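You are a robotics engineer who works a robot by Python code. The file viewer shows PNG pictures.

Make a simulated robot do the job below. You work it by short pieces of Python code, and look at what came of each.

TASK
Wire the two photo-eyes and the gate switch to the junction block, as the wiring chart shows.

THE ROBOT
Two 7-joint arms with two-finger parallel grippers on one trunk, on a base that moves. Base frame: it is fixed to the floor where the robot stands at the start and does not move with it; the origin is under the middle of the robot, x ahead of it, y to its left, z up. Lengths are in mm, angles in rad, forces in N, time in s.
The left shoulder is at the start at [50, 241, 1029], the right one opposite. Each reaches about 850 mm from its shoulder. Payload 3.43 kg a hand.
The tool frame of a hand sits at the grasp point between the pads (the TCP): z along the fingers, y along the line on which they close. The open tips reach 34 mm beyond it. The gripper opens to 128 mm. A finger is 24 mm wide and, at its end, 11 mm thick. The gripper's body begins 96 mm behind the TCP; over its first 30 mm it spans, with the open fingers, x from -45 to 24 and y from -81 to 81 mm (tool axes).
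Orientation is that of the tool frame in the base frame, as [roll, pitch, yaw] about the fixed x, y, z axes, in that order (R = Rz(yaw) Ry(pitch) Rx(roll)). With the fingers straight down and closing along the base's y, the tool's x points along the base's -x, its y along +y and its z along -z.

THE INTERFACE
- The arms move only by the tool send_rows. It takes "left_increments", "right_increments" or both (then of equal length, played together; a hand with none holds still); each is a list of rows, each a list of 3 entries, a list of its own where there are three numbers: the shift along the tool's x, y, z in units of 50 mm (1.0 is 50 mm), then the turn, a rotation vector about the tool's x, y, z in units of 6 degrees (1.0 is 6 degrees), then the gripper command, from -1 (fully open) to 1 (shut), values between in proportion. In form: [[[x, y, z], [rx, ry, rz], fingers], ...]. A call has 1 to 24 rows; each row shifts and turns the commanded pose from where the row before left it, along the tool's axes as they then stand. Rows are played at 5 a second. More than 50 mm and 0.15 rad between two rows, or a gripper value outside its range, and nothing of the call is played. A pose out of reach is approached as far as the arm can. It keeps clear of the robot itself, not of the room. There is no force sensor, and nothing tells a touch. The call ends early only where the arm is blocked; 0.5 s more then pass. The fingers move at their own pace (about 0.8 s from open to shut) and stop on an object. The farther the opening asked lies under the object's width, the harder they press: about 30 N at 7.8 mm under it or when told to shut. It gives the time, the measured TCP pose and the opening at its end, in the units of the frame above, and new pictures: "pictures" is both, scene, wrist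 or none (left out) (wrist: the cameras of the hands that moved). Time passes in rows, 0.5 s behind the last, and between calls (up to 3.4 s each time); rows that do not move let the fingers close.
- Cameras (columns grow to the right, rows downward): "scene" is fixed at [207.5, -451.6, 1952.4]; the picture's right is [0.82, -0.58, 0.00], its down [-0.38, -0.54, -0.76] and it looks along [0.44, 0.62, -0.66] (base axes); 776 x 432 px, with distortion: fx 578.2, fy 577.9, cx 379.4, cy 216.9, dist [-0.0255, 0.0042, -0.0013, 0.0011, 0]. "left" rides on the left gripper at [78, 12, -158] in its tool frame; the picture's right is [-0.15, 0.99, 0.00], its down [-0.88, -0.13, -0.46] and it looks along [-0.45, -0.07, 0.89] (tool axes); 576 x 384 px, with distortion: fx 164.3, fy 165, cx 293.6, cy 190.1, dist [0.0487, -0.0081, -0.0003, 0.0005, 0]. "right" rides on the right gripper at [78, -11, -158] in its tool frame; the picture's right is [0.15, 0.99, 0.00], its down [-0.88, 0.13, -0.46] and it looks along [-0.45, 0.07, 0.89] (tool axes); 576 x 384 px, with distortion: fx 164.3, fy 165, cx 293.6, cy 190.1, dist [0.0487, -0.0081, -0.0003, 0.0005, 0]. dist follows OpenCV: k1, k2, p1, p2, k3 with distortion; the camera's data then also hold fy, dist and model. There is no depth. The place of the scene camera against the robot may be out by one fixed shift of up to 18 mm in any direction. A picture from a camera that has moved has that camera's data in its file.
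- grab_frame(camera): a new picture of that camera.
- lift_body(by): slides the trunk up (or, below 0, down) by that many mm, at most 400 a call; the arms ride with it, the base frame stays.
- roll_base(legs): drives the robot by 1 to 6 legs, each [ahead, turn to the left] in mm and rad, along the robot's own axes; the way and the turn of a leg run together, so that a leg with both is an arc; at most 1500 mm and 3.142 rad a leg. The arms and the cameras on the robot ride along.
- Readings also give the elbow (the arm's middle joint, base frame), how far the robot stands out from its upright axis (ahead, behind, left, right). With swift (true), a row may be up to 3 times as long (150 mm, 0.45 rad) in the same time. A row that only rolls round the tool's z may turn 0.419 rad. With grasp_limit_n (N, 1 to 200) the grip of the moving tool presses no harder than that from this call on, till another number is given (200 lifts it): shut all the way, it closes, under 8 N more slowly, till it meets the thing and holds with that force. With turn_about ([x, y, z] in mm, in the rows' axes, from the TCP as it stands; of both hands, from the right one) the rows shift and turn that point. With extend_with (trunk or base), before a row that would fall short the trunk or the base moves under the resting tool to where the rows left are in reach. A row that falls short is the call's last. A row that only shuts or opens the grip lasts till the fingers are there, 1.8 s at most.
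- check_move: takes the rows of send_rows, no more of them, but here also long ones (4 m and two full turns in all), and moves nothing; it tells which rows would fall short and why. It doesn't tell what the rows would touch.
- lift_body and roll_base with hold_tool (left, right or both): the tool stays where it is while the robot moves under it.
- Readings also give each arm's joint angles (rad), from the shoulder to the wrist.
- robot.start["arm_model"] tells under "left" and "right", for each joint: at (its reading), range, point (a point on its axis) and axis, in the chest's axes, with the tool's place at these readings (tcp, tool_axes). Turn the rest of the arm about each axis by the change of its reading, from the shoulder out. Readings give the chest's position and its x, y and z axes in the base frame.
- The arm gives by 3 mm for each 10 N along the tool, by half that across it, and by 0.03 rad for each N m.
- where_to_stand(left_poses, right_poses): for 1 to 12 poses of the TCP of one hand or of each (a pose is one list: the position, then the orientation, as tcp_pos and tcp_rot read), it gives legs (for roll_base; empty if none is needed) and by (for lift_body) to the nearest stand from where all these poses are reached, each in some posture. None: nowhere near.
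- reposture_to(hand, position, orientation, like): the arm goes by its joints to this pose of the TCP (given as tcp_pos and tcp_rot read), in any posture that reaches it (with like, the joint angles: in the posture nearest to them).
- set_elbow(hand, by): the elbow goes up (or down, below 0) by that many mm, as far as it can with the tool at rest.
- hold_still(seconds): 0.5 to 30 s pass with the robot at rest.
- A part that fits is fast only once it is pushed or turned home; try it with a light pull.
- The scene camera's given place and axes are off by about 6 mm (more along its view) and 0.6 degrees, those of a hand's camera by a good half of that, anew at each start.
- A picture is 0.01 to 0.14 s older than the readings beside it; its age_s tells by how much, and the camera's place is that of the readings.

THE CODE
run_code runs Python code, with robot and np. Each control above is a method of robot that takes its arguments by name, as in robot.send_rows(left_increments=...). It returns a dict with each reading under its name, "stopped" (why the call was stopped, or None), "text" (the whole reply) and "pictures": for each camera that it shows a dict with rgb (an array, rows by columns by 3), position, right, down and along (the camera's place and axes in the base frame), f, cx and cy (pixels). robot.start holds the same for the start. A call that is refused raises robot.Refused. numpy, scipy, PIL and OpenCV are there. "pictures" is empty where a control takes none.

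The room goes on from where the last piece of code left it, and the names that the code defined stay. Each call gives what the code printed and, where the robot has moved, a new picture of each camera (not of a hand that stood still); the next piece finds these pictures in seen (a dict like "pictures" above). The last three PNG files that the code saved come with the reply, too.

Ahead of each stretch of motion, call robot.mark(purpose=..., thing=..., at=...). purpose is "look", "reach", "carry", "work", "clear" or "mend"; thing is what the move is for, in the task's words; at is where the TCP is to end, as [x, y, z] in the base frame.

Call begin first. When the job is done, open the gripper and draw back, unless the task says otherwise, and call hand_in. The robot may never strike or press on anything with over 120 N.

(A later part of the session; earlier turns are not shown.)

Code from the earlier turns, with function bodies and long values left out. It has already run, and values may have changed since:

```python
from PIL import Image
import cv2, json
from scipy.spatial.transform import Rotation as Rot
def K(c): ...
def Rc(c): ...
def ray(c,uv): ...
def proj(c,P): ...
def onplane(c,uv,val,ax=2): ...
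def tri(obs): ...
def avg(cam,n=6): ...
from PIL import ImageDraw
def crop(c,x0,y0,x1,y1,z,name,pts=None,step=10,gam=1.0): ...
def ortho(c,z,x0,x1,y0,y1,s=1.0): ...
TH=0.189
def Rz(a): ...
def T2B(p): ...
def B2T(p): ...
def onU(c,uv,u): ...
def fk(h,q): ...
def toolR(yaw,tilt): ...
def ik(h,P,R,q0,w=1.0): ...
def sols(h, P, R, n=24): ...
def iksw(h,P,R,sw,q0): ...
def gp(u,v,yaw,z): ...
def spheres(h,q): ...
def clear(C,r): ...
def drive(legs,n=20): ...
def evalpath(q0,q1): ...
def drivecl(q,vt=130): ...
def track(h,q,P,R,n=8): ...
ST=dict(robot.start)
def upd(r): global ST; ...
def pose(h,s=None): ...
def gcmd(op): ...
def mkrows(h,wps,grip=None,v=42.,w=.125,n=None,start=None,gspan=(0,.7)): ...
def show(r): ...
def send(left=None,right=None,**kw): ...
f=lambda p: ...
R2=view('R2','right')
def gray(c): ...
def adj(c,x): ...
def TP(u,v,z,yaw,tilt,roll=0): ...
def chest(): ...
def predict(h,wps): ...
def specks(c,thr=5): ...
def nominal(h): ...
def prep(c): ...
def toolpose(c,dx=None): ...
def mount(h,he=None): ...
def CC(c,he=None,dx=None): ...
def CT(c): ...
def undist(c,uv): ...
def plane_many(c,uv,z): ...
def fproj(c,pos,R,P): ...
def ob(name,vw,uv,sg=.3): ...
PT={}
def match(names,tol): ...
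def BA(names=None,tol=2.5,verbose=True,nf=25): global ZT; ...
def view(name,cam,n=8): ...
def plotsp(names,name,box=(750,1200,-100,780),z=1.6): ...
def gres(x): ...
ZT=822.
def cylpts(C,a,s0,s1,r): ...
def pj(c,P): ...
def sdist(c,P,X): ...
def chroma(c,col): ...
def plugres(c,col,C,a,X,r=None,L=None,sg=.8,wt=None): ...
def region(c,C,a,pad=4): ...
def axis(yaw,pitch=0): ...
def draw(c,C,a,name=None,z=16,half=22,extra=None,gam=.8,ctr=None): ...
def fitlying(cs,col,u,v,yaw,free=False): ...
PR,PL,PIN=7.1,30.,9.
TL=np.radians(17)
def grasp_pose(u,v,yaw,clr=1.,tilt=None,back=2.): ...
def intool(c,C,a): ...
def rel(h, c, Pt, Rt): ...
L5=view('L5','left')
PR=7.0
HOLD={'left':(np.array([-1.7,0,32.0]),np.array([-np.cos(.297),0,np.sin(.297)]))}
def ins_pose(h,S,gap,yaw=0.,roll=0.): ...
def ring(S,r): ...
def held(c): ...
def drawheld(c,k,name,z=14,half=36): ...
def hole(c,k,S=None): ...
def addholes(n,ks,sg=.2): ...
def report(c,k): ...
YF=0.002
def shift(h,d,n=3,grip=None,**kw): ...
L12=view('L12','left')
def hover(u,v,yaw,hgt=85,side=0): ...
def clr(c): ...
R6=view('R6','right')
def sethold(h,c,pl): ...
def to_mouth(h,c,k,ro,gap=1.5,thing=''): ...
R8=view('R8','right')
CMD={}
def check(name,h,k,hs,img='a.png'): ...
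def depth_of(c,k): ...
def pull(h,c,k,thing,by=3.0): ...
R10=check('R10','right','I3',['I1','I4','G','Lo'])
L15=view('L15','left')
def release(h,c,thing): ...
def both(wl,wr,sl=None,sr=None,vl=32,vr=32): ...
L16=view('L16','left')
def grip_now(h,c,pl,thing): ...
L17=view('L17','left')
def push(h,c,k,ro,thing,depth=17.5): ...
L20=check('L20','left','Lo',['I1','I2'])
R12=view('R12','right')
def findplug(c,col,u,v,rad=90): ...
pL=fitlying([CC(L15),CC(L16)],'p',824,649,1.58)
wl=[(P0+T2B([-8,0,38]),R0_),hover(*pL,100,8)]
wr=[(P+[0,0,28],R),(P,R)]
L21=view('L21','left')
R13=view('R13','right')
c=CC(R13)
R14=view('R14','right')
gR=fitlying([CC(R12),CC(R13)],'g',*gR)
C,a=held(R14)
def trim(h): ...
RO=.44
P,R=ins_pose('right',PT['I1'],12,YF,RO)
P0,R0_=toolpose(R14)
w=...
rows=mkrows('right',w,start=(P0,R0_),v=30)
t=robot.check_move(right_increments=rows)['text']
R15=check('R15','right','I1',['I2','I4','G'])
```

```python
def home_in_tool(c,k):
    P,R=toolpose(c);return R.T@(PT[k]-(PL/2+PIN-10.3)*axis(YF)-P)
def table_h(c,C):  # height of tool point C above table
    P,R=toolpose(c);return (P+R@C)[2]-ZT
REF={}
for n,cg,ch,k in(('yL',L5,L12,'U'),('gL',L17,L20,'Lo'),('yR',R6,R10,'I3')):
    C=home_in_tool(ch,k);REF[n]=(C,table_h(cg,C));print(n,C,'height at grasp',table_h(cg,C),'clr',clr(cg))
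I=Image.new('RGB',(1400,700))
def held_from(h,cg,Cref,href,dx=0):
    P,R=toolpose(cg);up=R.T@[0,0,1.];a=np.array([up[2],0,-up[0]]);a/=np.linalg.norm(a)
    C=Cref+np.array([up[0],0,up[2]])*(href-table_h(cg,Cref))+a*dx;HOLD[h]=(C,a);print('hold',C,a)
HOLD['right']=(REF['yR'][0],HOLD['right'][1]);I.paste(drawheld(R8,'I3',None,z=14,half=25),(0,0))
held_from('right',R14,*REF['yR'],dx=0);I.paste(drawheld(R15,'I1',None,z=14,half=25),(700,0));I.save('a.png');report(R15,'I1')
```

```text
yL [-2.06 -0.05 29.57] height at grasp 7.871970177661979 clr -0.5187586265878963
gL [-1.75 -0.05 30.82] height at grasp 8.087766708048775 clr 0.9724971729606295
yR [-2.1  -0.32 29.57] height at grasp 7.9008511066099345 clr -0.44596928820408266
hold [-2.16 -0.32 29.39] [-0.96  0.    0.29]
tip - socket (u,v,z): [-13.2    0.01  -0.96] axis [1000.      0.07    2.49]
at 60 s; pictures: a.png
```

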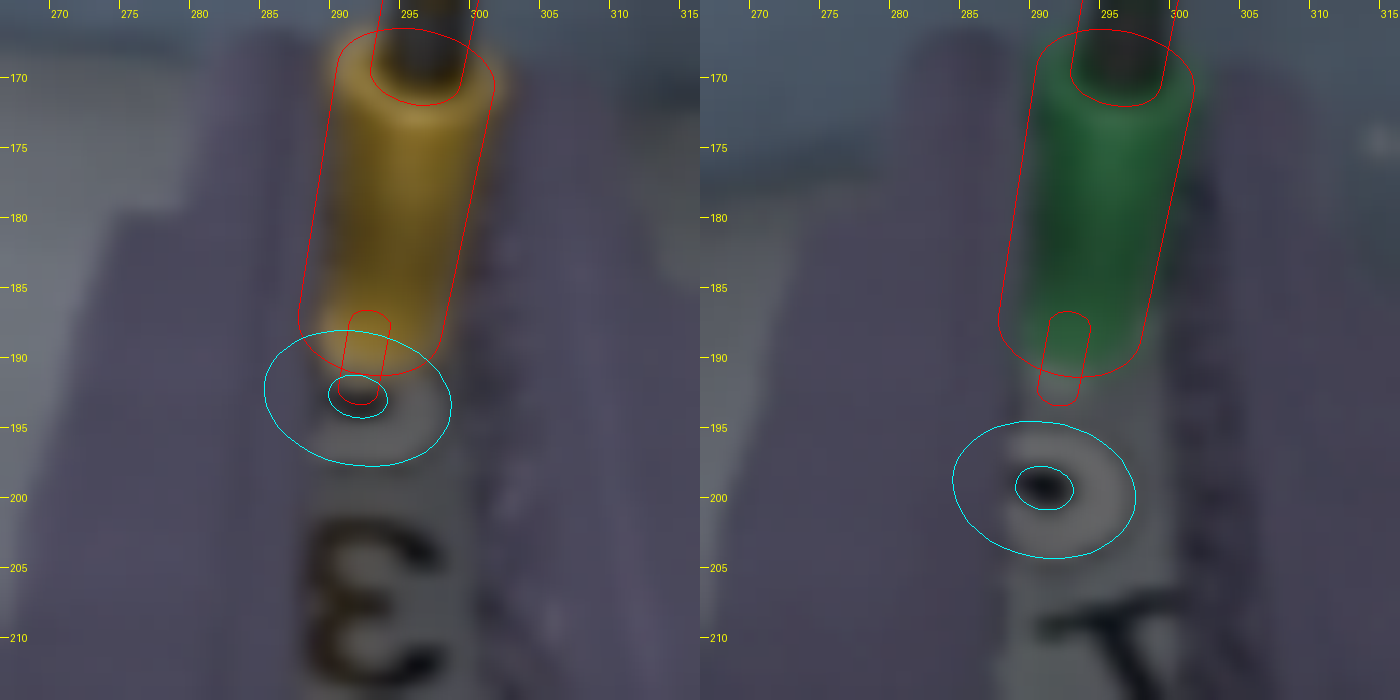

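```python
ob('I1','R15',(290.9,199.15),.25)
r=to_mouth('right',R15,'I1',RO,thing='green lead, right plug into INPUT 1')
R16=check('R16','right','I1',['I2'])
C=home_in_tool(R10,'I3');held_from('right',R14,C,table_h(R6,C));report(R16,'I1')
```

```text
stopped: None | t 61.4
left T [829.92 636.82 955.6 ] yaw 1.584 tilt 0.300 roll -0.006 open 34.0 elbow [ 558.95  679.69 1125.5 ] q [ 2.19  1.63 -1.99  2.08  1.36 -1.89  1.97]
right T [1093.35  310.72  901.2 ] yaw -0.126 tilt 0.260 roll 0.434 open 13.5 elbow [ 856.69  -32.84 1127.9 ] q [ 1.58 -0.19 -1.68  0.85 -1.54  0.97 -2.02]
R16 I2 [257.42 199.39] [0.05 0.12] 0.82
tracks 400 ZT 820.23 +- 0.55 HE L [-6.22 -0.32  3.93 -0.96  0.62  4.61] [0.22 0.12 0.53 0.38 0.53 0.45] 
   R [ 3.31 -1.43 -7.11  3.91 -0.21  2.33] [0.23 0.13 0.51 0.35 0.49 0.45]
  R15 62 med 0.10 [ 0.5  -1.06  0.75  0.34  0.12  0.51]
  R16 60 med 0.11 [-0.23  0.01 -0.37  0.19 -0.09  0.1 ]
  I4 [1128.09  173.7   874.95]; I3 [1127.78  223.62  875.2 ]; I2 [1127.84  273.72  875.32]; I1 [1127.89  323.61  875.26]; U [1127.92  608.67  875.62]; Lo [1127.9   488.7   875.44]; corner [749.95 766.74 820.04]; wFR [1129.24  579.8   822.82]; G [1128.18    8.38  874.7 ]
tip - socket (u,v,z): [-0.36 -1.56  0.08] axis [999.99   0.03  -4.35]
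hold [-2.14 -0.32 29.38] [-0.96  0.    0.29]
tip - socket (u,v,z): [-0.38 -1.56  0.08] axis [999.99   0.04  -4.37]
at 61 s; pictures: scene, right, a.png
```

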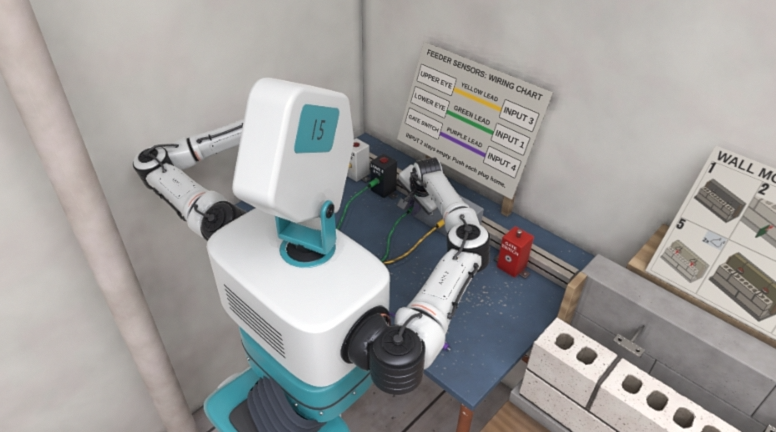

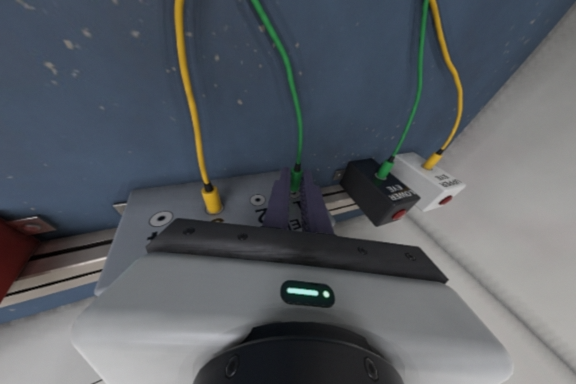

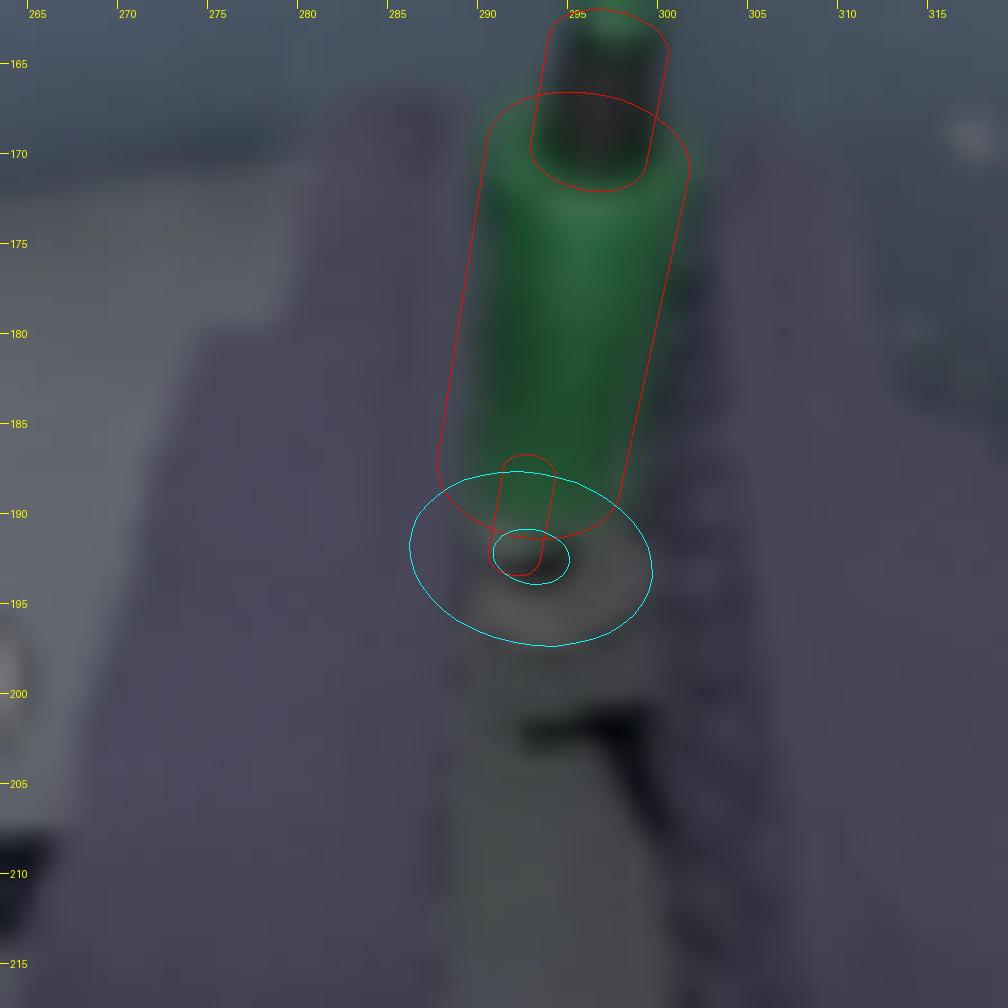

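```python
def push2(h,c,k,ro,thing,depth=17.3):
    S=PT[k];d=min(depth_of(c,k),-.5)
    P0,R=ins_pose(h,S,-d,YF,ro);P1,_=ins_pose(h,S,-1.5,YF,ro);P,_=ins_pose(h,S,-depth,YF,ro)
    robot.mark(purpose='work',thing=thing,at=ins_pose(h,S,-10.3,YF,ro)[0].tolist())
    rows=mkrows(h,[(P0,R)],start=toolpose(c),n=1)+[[(R.T@(P1-P0)/50).tolist(),[0,0,0],1.0]]+[[(R.T@(P-P1)/4/50).tolist(),[0,0,0],1.0]]*4
    CMD[h]=depth;return send(**{h:rows})
r=push2('right',R16,'I1',RO,'push the green plug home in INPUT 1')
R17=check('R17','right','I1',['I2'])
```

```text
stopped: None | t 62.8
left T [828.45 637.1  957.5 ] yaw 1.583 tilt 0.300 roll -0.008 open 34.0 elbow [ 558.95  679.69 1125.5 ] q [ 2.19  1.63 -1.99  2.08  1.36 -1.89  1.97]
right T [1103.53  312.33  901.5 ] yaw -0.120 tilt 0.253 roll 0.433 open 13.5 elbow [ 852.5   -19.61 1124.9 ] q [ 1.56 -0.24 -1.66  0.73 -1.51  0.99 -2.11]
R17 I2 [256.05 193.74] [0.03 0.03] 0.82
tracks 402 ZT 820.23 +- 0.52 HE L [-6.23 -0.31  3.92 -0.95  0.66  4.62] [0.21 0.12 0.5  0.38 0.53 0.44] 
   R [ 3.27 -1.45 -7.1   3.88 -0.22  2.32] [0.23 0.13 0.48 0.34 0.48 0.44]
  R16 62 med 0.11 [-0.29 -0.01 -0.36  0.16 -0.09  0.08]
  R17 54 med 0.07 [ 0.79  0.14 -0.06  0.33 -0.21  0.14]
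  I4 [1128.07  173.69  874.95]; I3 [1127.77  223.6   875.2 ]; I2 [1127.83  273.71  875.33]; I1 [1127.88  323.6   875.26]; U [1127.91  608.68  875.62]; Lo [1127.89  488.7   875.44]; corner [749.94 766.74 820.04]; wFR [1129.24  579.81  822.81]; G [1128.16    8.36  874.71]
tip - socket (u,v,z): [ 9.72 -0.04  0.3 ] axis [999.92   4.28 -12.04]
at 63 s; pictures: scene, right, a.png
```

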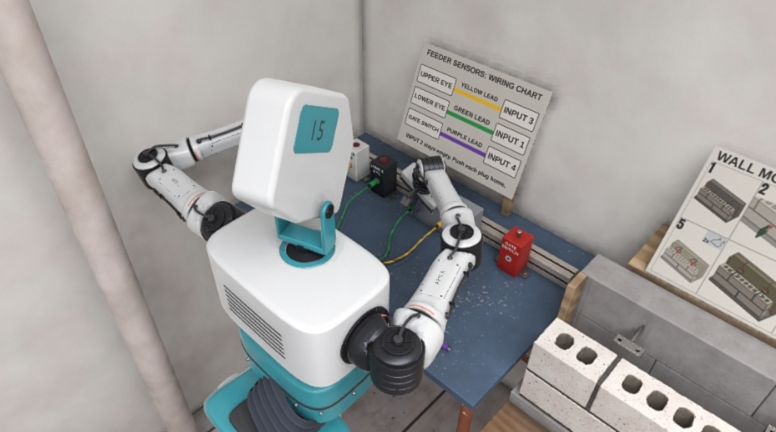

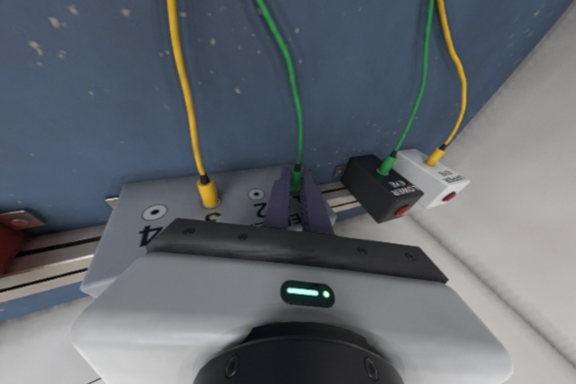

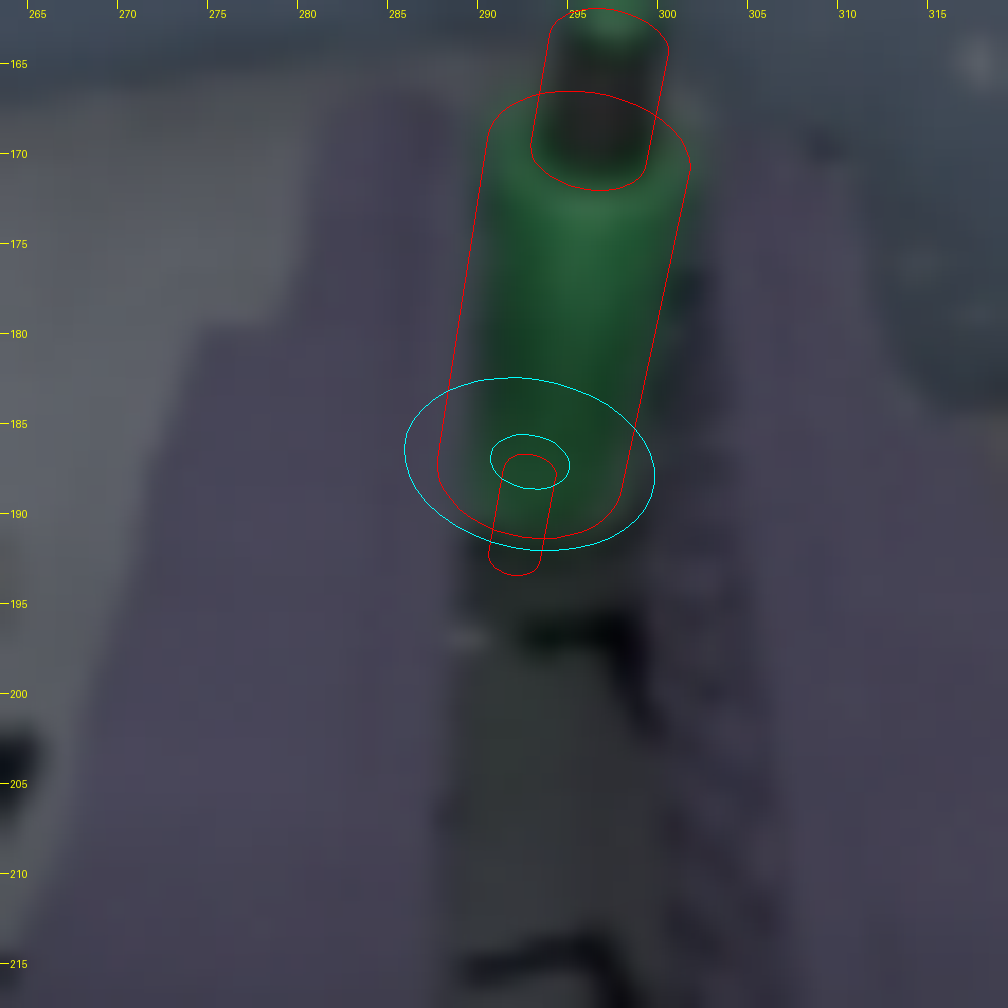

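```python
r=send(right=shift('right',2.5*axis(YF),2));CMD['right']+=2.5
R18=check('R18','right','I1',['I2'])
```

```text
stopped: None | t 63.3
left T [828.   636.88 957.9 ] yaw 1.583 tilt 0.300 roll -0.008 open 34.0 elbow [ 555.87  681.7  1122.9 ] q [ 2.19  1.63 -1.99  2.08  1.36 -1.89  1.97]
right T [1103.63  312.32  901.6 ] yaw -0.118 tilt 0.251 roll 0.433 open 13.5 elbow [ 852.03  -17.28 1126.  ] q [ 1.56 -0.24 -1.66  0.71 -1.51  1.   -2.12]
R18 I2 [256.03 193.65] [0.04 0.07] 0.81
tracks 402 ZT 820.31 +- 0.49 HE L [-6.23 -0.31  3.86 -0.96  0.6   4.57] [0.21 0.12 0.48 0.37 0.53 0.44] 
   R [ 3.29 -1.44 -7.14  3.9  -0.33  2.35] [0.22 0.13 0.45 0.34 0.46 0.43]
  R17 54 med 0.07 [ 0.79  0.15 -0.02  0.37 -0.18  0.25]
  R18 56 med 0.09 [-0.13 -0.06 -0.48 -0.29 -0.26 -0.7 ]
  I4 [1128.09  173.68  875.01]; I3 [1127.77  223.6   875.28]; I2 [1127.84  273.72  875.42]; I1 [1127.89  323.6   875.33]; U [1127.9   608.67  875.69]; Lo [1127.89  488.7   875.52]; corner [749.95 766.68 820.14]; wFR [1129.23  579.8   822.9 ]; G [1128.15    8.38  874.79]
tip - socket (u,v,z): [9.76 0.03 0.21] axis [999.87   6.15 -14.88]
at 63 s; pictures: scene, a.png
```

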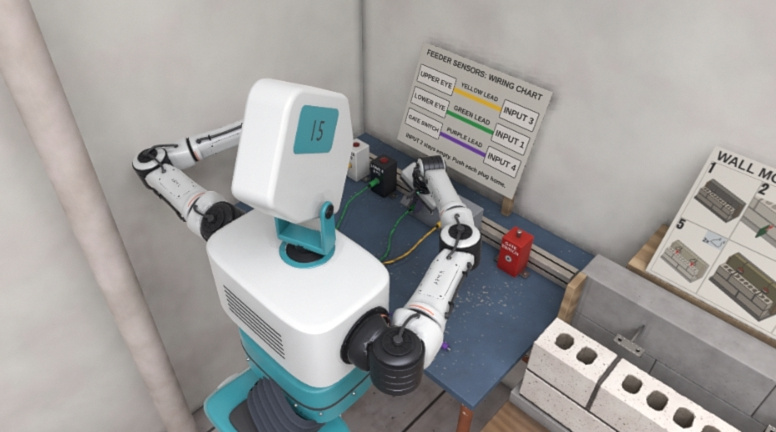

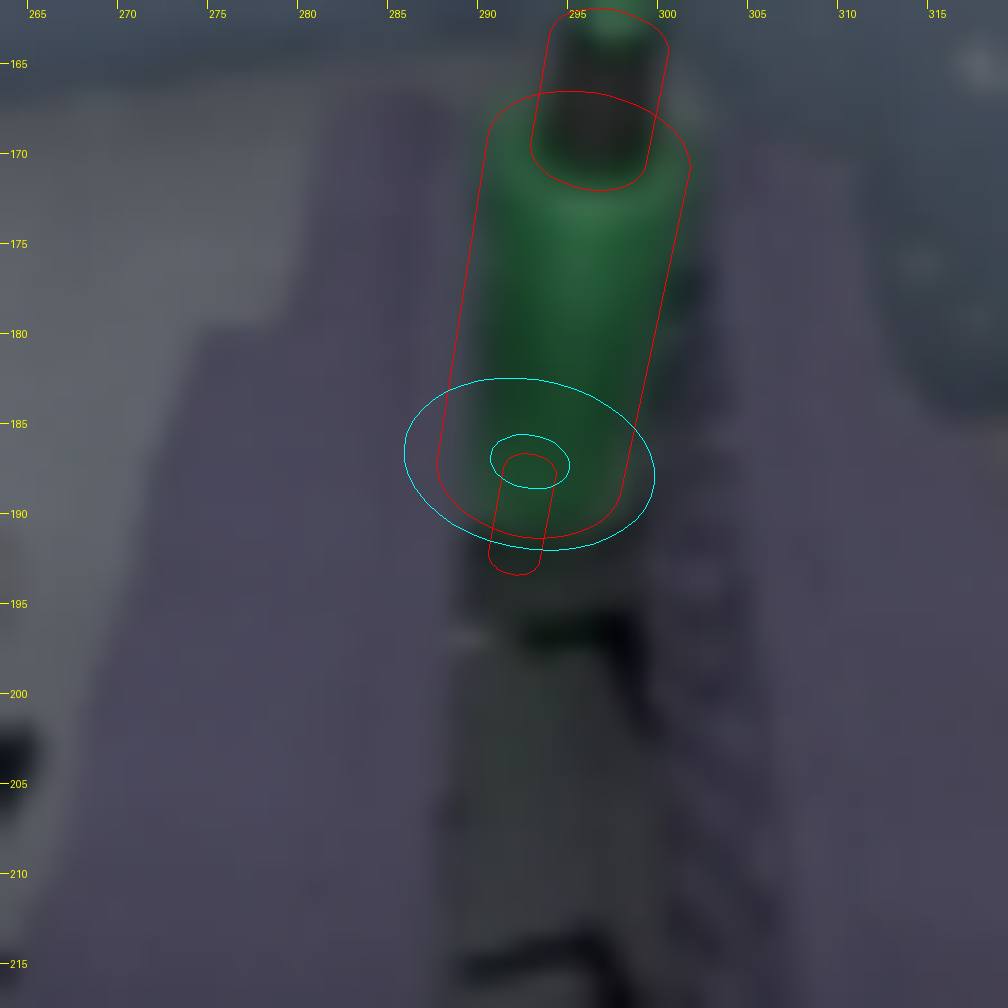

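```python
r=pull('right',R18,'I1','light pull on the green plug in INPUT 1',3.6)
R19=check('R19','right','I1',['I2'])
L22=view('L22','left');S2=view('S2','scene')
crop(L22,0,0,576,230,2,'b.png',step=50);crop(S2,320,150,560,380,5,'c.png',step=20)
```

```text
stopped: None | t 64.1
left T [830.93 637.85 956.4 ] yaw 1.585 tilt 0.297 roll -0.003 open 34.0 elbow [ 560.46  680.11 1125.4 ] q [ 2.19  1.63 -1.99  2.08  1.36 -1.89  1.97]
right T [1102.69  311.68  900.4 ] yaw -0.130 tilt 0.271 roll 0.445 open 13.5 elbow [ 856.35  -25.54 1129.4 ] q [ 1.57 -0.2  -1.68  0.81 -1.54  0.96 -2.05]
R19 I2 [256.2  194.21] [ 0.01 -0.  ] 0.83
tracks 403 ZT 820.15 +- 0.47 HE L [-6.18 -0.31  4.01 -0.93  0.62  4.59] [0.2  0.12 0.46 0.37 0.52 0.44] 
   R [ 3.33 -1.44 -6.99  3.91 -0.38  2.3 ] [0.22 0.12 0.43 0.33 0.45 0.43]
  R18 56 med 0.08 [-0.12 -0.14 -0.5  -0.28 -0.24 -0.73]
  R19 60 med 0.09 [-0.03  0.42  0.28 -0.16 -0.31  0.35]
  I4 [1128.06  173.68  874.89]; I3 [1127.77  223.59  875.12]; I2 [1127.84  273.71  875.26]; I1 [1127.88  323.59  875.18]; U [1127.9   608.67  875.53]; Lo [1127.88  488.7   875.36]; corner [749.95 766.72 819.94]; wFR [1129.23  579.8   822.72]; G [1128.15    8.37  874.64]
tip - socket (u,v,z): [ 9.71 -0.18  0.47] axis [999.97  -0.64   7.9 ]
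at 64 s; pictures: scene, a.png, b.png, c.png
```

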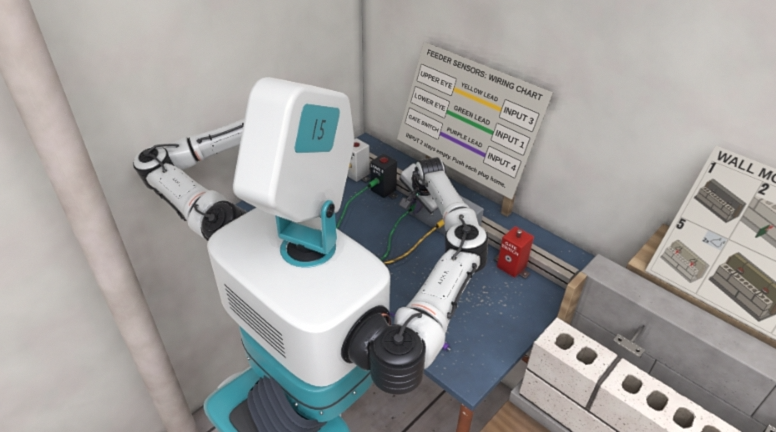

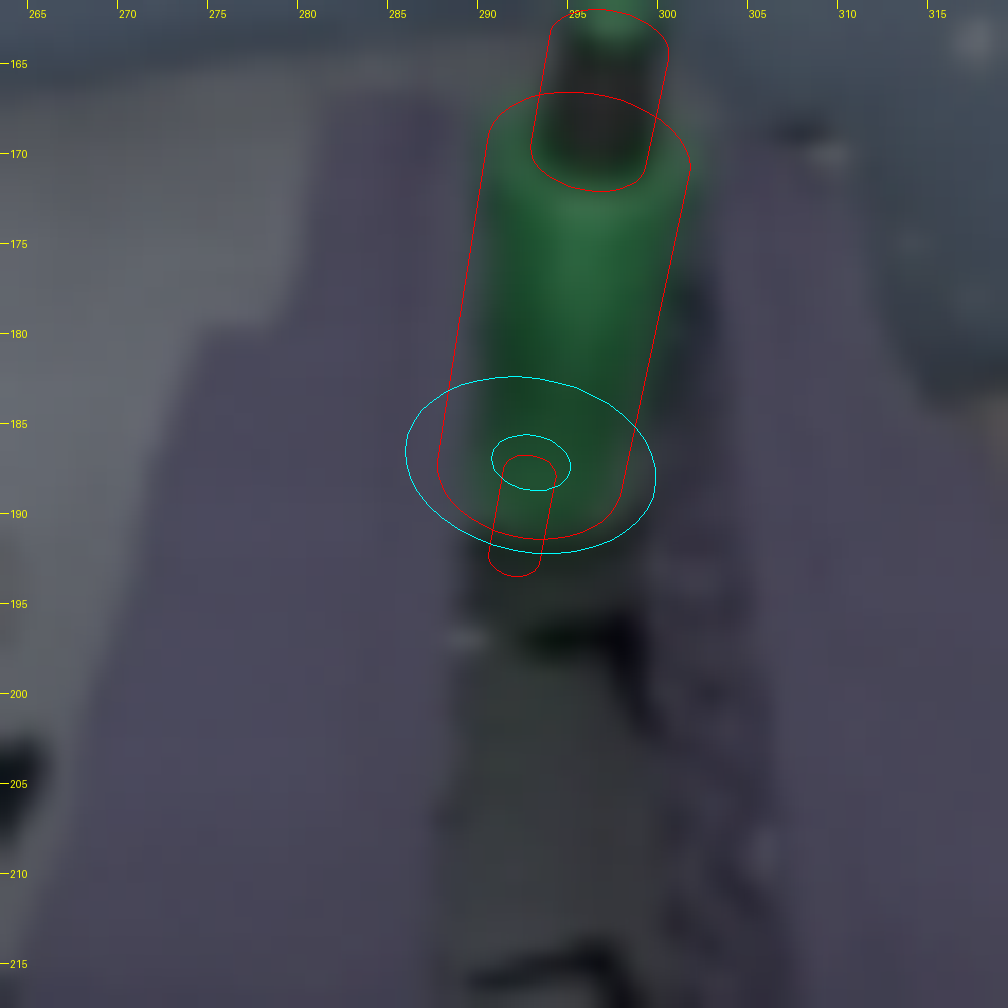

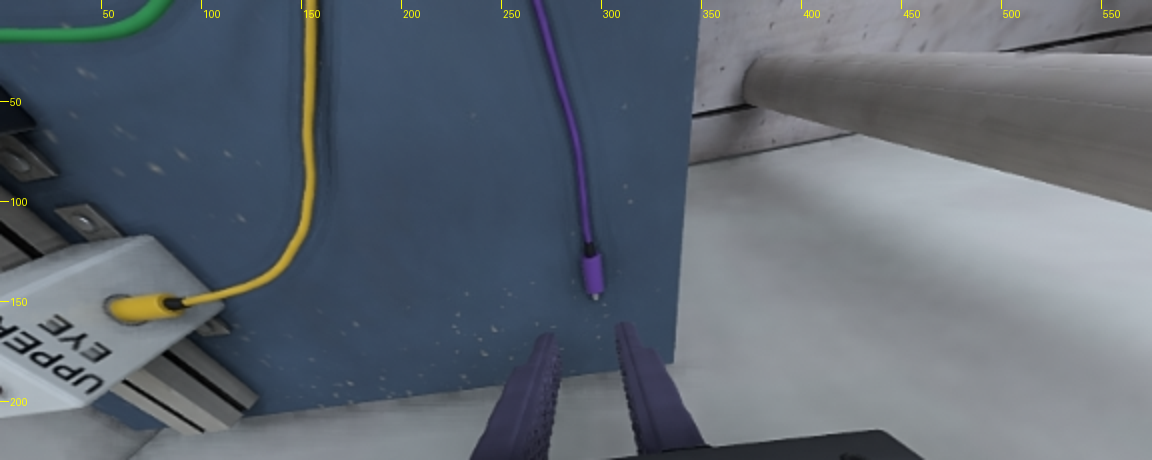

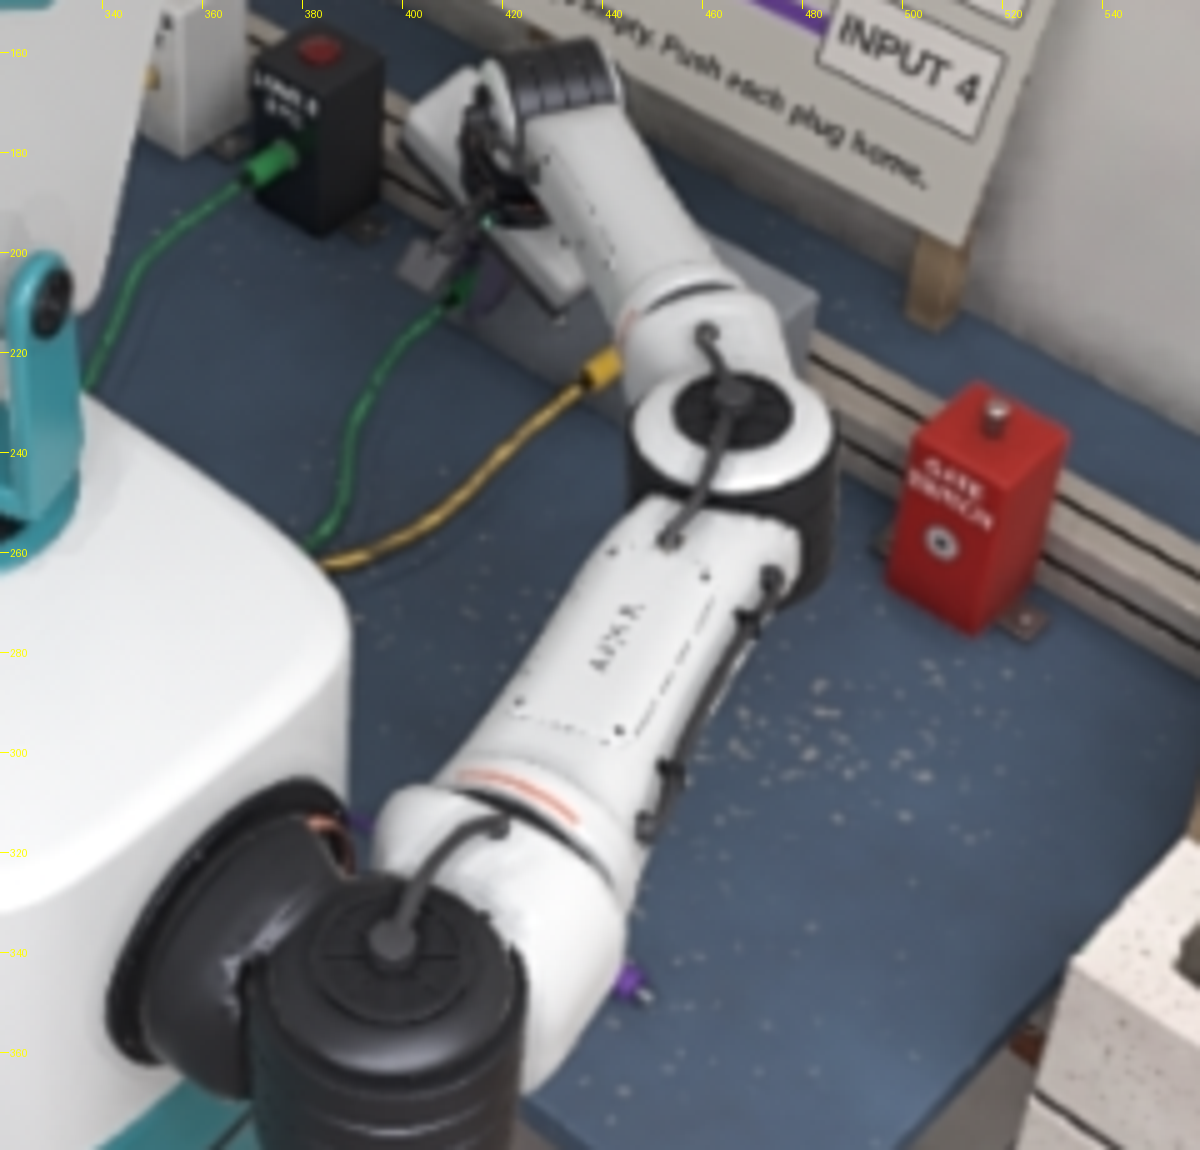

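```python
r=release('right',R19,'green plug in INPUT 1')
P0,R0_=pose('right');upr=Rot.from_rotvec(RO*axis(0)).apply([0,0,1.])
wr=[(P0+38*upr-8*axis(0),R0_),TP(1020,250,975,-.15,TL,.25),TP(900,150,990,-.45,TL*.7,0)];predict('right',wr)
rows=mkrows('right',wr,v=34);t=robot.check_move(right_increments=rows)['text'];print(len(rows),t)
assert t=='every row is in reach'
robot.mark(purpose='reach',thing='purple lead, right plug',at=hover(824,-23,-1.57,100)[0].tolist())
r=send(right=rows)
R20=view('R20','right');BA(verbose=False,tol=3,nf=6);BA(verbose=1+1)
crop(R20,0,0,576,260,2,'a.png',step=50)
def orthoT(c,z,u0,u1,v0,v1,s=1.0):
    us=np.arange(u1,u0,-s);vs=np.arange(v1,v0,-s);U_,V_=np.meshgrid(us,vs,indexing='ij');P=np.stack([U_,V_,np.full_like(U_,z,dtype=float)],-1).reshape(-1,3)@Rz(TH).T
    q=(P-c['position'])@Rc(c);bad=(q[:,2]<1)|(np.hypot(q[:,0],q[:,1])/np.maximum(q[:,2],1)>2.2)
    uv=pj(c,P);uv[bad]=-10;uv=uv.reshape(len(us),len(vs),2).astype(np.float32)
    I=Image.fromarray(cv2.remap(c['rgb'],uv[...,0],uv[...,1],cv2.INTER_CUBIC));d=ImageDraw.Draw(I)
    for x in range(int(u0//50+1)*50,int(u1),50): d.line([0,(u1-x)/s,10,(u1-x)/s],fill='yellow');d.text((12,(u1-x)/s-5),str(x),fill='yellow')
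    for y in range(int(v0//50+1)*50,int(v1),50): d.line([(v1-y)/s,0,(v1-y)/s,10],fill='yellow');d.text(((v1-y)/s+2,12),str(y),fill='yellow')
    return I
orthoT(CC(R20),ZT+4,720,1200,-150,780,.7).save('b.png')
```

```text
stopped: None | t 64.9
left T [829.79 638.27 957.  ] yaw 1.585 tilt 0.297 roll -0.005 open 34.0 elbow [ 560.46  680.11 1125.4 ] q [ 2.19  1.63 -1.99  2.08  1.36 -1.89  1.97]
right T [1098.58  313.08  899.9 ] yaw -0.126 tilt 0.270 roll 0.444 open 34.5 elbow [ 859.93  -31.83 1128.6 ] q [ 1.57 -0.2  -1.68  0.82 -1.54  0.96 -2.04]
  pred [ 1.64 -0.11 -1.66  0.96 -1.54  1.   -1.98] 0.0 elbow [ 862.25  -55.13 1148.52]
  pred [ 1.85 -0.03 -1.72  1.34 -1.56  1.23 -1.55] 0.0 elbow [ 855.7   -81.92 1211.5 ]
  pred [ 2.01  0.12 -1.71  1.75 -1.34  1.51 -1.09] 0.0 elbow [ 839.83 -126.68 1258.67]
10 every row is in reach
stopped: None | t 67.3
left T [829.81 638.37 957.3 ] yaw 1.585 tilt 0.297 roll -0.005 open 34.0 elbow [ 560.46  680.11 1125.4 ] q [ 2.19  1.63 -1.99  2.08  1.36 -1.89  1.97]
right T [901.23 148.42 992.  ] yaw -0.451 tilt 0.205 roll 0.004 open 34.5 elbow [ 839.2  -127.44 1263.2 ] q [ 2.02  0.12 -1.72  1.75 -1.33  1.5  -1.1 ]
tracks 412 ZT 820.17 +- 0.47 HE L [-6.17 -0.28  4.03 -0.8   0.44  4.64] [0.2  0.12 0.46 0.36 0.5  0.43] 
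   R [ 3.32 -1.43 -7.    3.91 -0.34  2.39] [0.21 0.12 0.43 0.31 0.42 0.41]
  L22 44 med 0.13 [-0.39 -0.19  0.09  0.55  0.6  -1.1 ]
  R20 132 med 0.14 [ 0.08  0.09 -0.16  0.32  0.12 -0.31]
  I4 [1128.08  173.67  874.89]; I3 [1127.77  223.58  875.15]; I2 [1127.85  273.7   875.29]; I1 [1127.9   323.59  875.2 ]; U [1127.91  608.68  875.55]; Lo [1127.9   488.71  875.37]; corner [750.04 766.71 819.93]; wFR [1129.27  579.8   822.74]; G [1128.15    8.36  874.66]
at 67 s; pictures: scene, right, a.png, b.png
```

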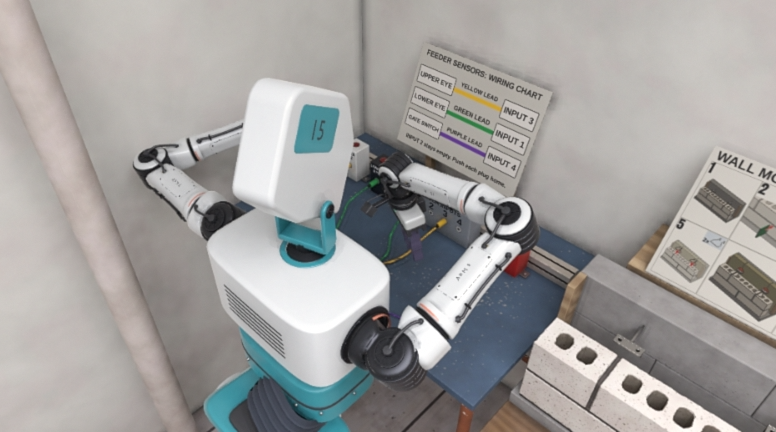

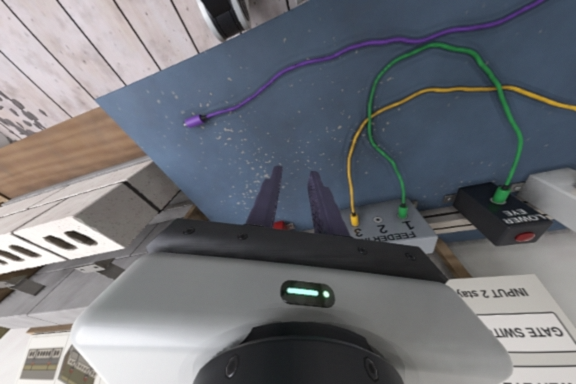

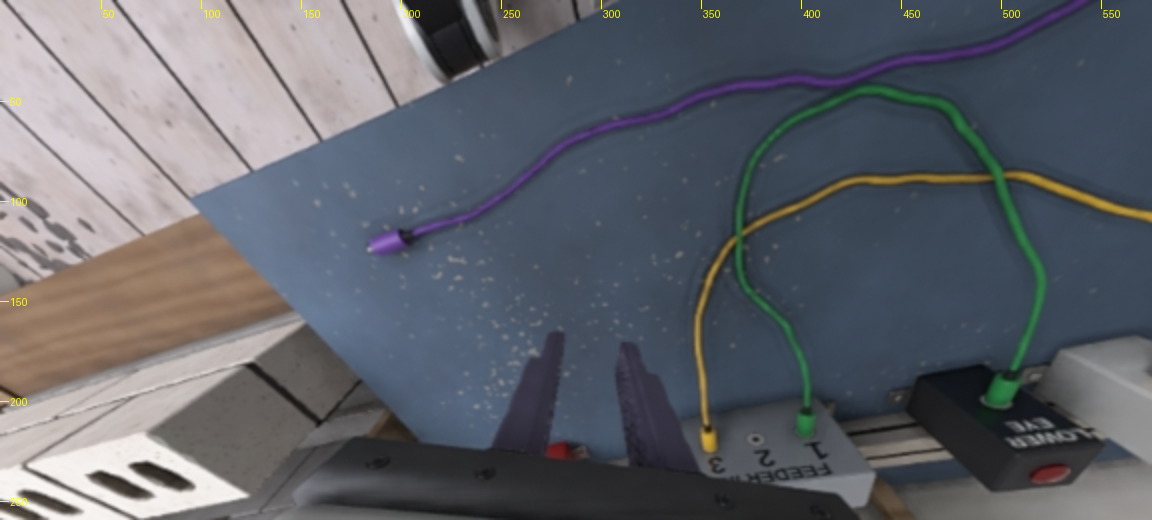

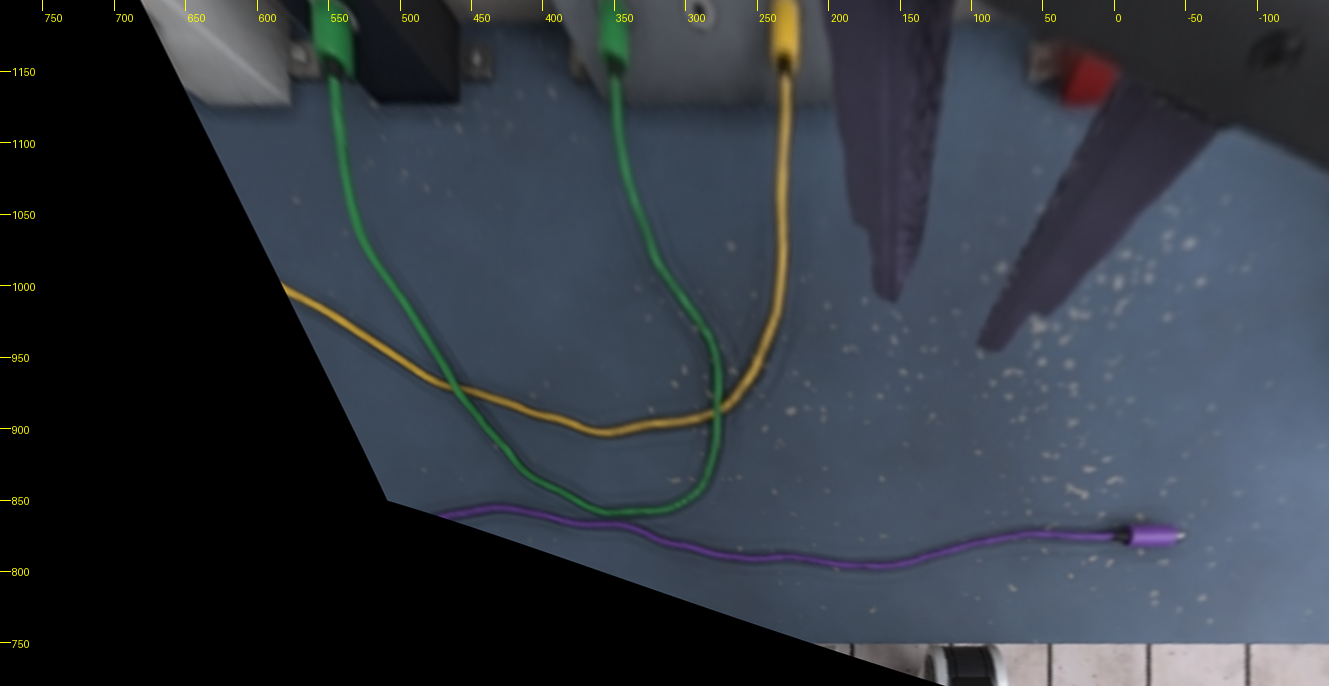

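```python
pR=fitlying([CC(R13),CC(R20)],'p',824,-25,-1.57);pL=fitlying([CC(L21),CC(L22)],'p',*pL)
crop(R2,70,100,230,190,8,'a.png')
print(B2T(tri([(CC(R2),(157.5,124.5)),(CC(R20),(74.5,217))])[0]),tri([(CC(R2),(157.5,124.5)),(CC(R20),(74.5,217))])[1])
print(B2T(tri([(CC(R2),(163.5,168)),(CC(R20),(124,248))])[0]),tri([(CC(R2),(163.5,168)),(CC(R20),(124,248))])[1])
P,R=grasp_pose(*pR,0.);wr=[hover(*pR,70),(P+[0,0,25],R),(P,R)];predict('right',wr)
P,R=grasp_pose(*pL,0.);wl=[(P+[0,0,28],R),(P,R)];predict('left',wl)
print(clr(L5),clr(L17),clr(R6),clr(R14))
```

```text
p u 824.41 v -22.38 yaw -1.566 r 7.21 L 27.21 blur 1.45
p u 822.48 v 649.66 yaw 1.568 r 6.96 L 28.04 blur 1.30
[ 876.14 -201.67  964.64] [3.680097596891492, 3.680097596891669]
[ 967.73 -210.95  963.14] [0.6926718185567373, 0.6926718185567843]
  pred [ 2.1   0.42 -1.99  2.18 -1.25  1.45  0.03] 0.0 elbow [ 814.   -218.88 1268.4 ]
  pred [ 2.01  0.38 -2.07  2.18 -1.37  1.38  0.08] 0.0 elbow [ 829.21 -208.42 1245.14]
  pred [ 1.95  0.36 -2.12  2.17 -1.44  1.34  0.11] 0.0 elbow [ 836.84 -202.18 1231.12]
  pred [ 2.08  1.68 -2.12  2.12  1.24 -1.69  2.  ] 0.0 elbow [ 542.98  680.16 1112.44]
  pred [ 2.04  1.67 -2.17  2.11  1.19 -1.6   2.03] 0.0 elbow [ 544.76  680.25 1113.06]
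-0.4713185056007205 0.9790458734460117 -0.388909695243683 -0.5524370039117912
at 67 s; pictures: a.png
```

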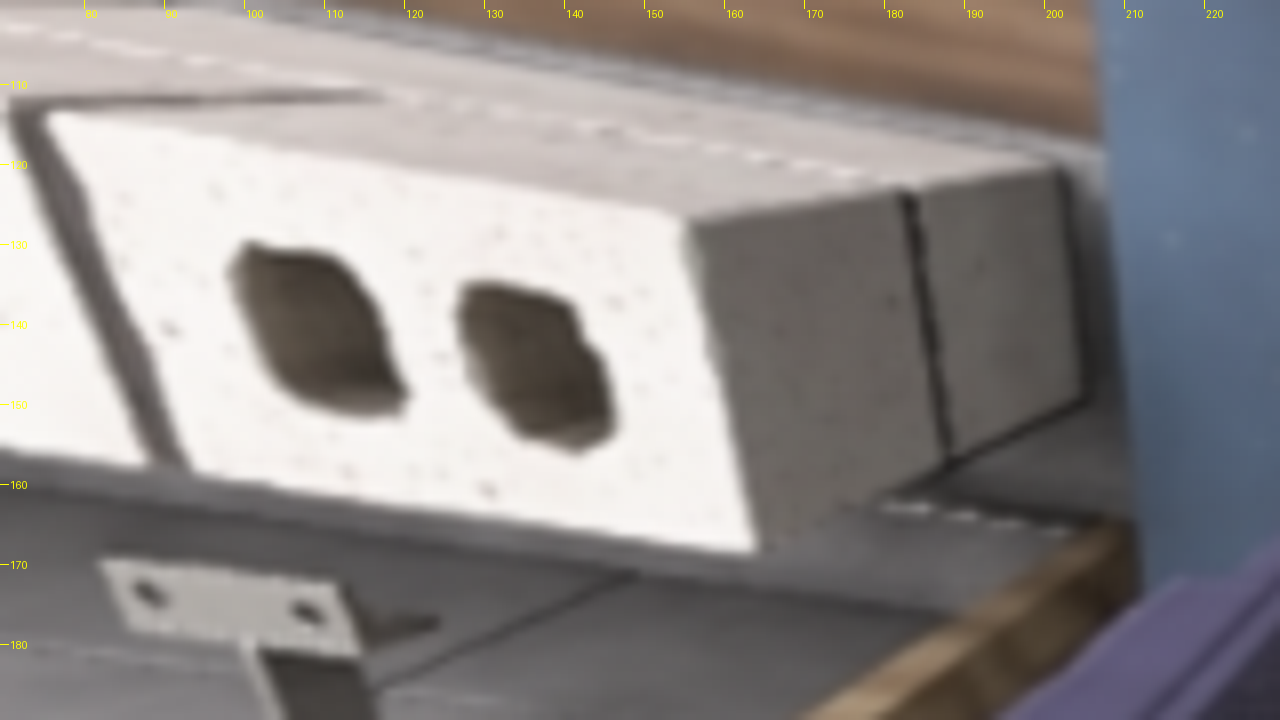

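```python
print(ST['stands out'],B2T(ST['chest position']))
P,R=grasp_pose(*pR,0.6);wr=[hover(*pR,70),(P+[0,0,25],R),(P,R)];PRt=P
P,R=grasp_pose(*pL,0.2);wl=[(P+[0,0,28],R),(P,R)]
robot.mark(purpose='reach',thing='purple lead, both plugs',at=PRt.tolist())
r=both(wl,wr,sl=toolpose(L22),sr=toolpose(R20),vl=14,vr=28)
L23=view('L23','left');R21=view('R21','right');BA(verbose=False,tol=3,nf=6);BA(verbose=2)
I=Image.new('RGB',(1400,700))
c=CC(L23);pL=fitlying([c],'p',*pL);I.paste(draw(c,T2B([pL[0],pL[1],ZT+PR]),axis(pL[2]),None,z=14,half=25),(0,0))
c=CC(R21);pR=fitlying([c],'p',*pR);I.paste(draw(c,T2B([pR[0],pR[1],ZT+PR]),axis(pR[2]),None,z=14,half=25),(700,0));I.save('a.png')
print(intool(L23,T2B([pL[0],pL[1],ZT+PR]),axis(pL[2])),'tip clearance',clr(L23))
print(intool(R21,T2B([pR[0],pR[1],ZT+PR]),axis(pR[2])),'tip clearance',clr(R21),ST['stands out'])
```

```text
[428.0, 280.0, 612.0, 311.0] [ 505.9   128.75 1129.7 ]
9 13 every row is in reach
stopped: None | t 70.3
left T [822.8  637.37 857.1 ] yaw 1.567 tilt 0.293 roll 0.003 open 34.0 elbow [ 544.53  680.41 1115.1 ] q [ 1.99  1.67 -2.13  2.1   1.2  -1.6   2.02]
right T [823.06 -10.11 857.6 ] yaw -1.566 tilt 0.305 roll -0.002 open 34.5 elbow [ 837.96 -202.03 1226.2 ] q [ 1.94  0.36 -2.09  2.17 -1.45  1.37  0.11]
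tracks 420 ZT 820.15 +- 0.46 HE L [-6.18 -0.27  4.04 -0.75  0.45  4.69] [0.2  0.11 0.45 0.34 0.48 0.42] 
   R [ 3.31 -1.4  -7.    4.03 -0.29  2.44] [0.2  0.12 0.42 0.3  0.39 0.4 ]
  L23 38 med 0.10 [-0.1   0.23  0.24 -0.07 -0.16 -0.42]
  R21 160 med 0.09 [ 0.49  0.06 -0.14 -0.07  0.44  0.68]
  I4 [1128.08  173.66  874.87]; I3 [1127.76  223.58  875.14]; I2 [1127.84  273.7   875.28]; I1 [1127.89  323.58  875.19]; U [1127.91  608.67  875.53]; Lo [1127.91  488.7   875.35]; corner [750.06 766.72 819.9 ]; wFR [1129.27  579.8   822.72]; G [1128.14    8.33  874.65]
p u 822.55 v 649.86 yaw 1.577 r 6.92 L 28.76 blur 1.47
p u 824.81 v -22.92 yaw -1.579 r 7.04 L 27.33 blur 1.29
(array([-2.93, -0.52, 31.62]), array([-0.96,  0.01,  0.29])) tip clearance 0.39284776731960847
(array([-3.36,  1.64, 31.85]), array([-0.95, -0.01,  0.3 ])) tip clearance 0.3330747155814606 [390.0, 280.0, 612.0, 399.0]
at 70 s; pictures: scene, right, left, a.png
```

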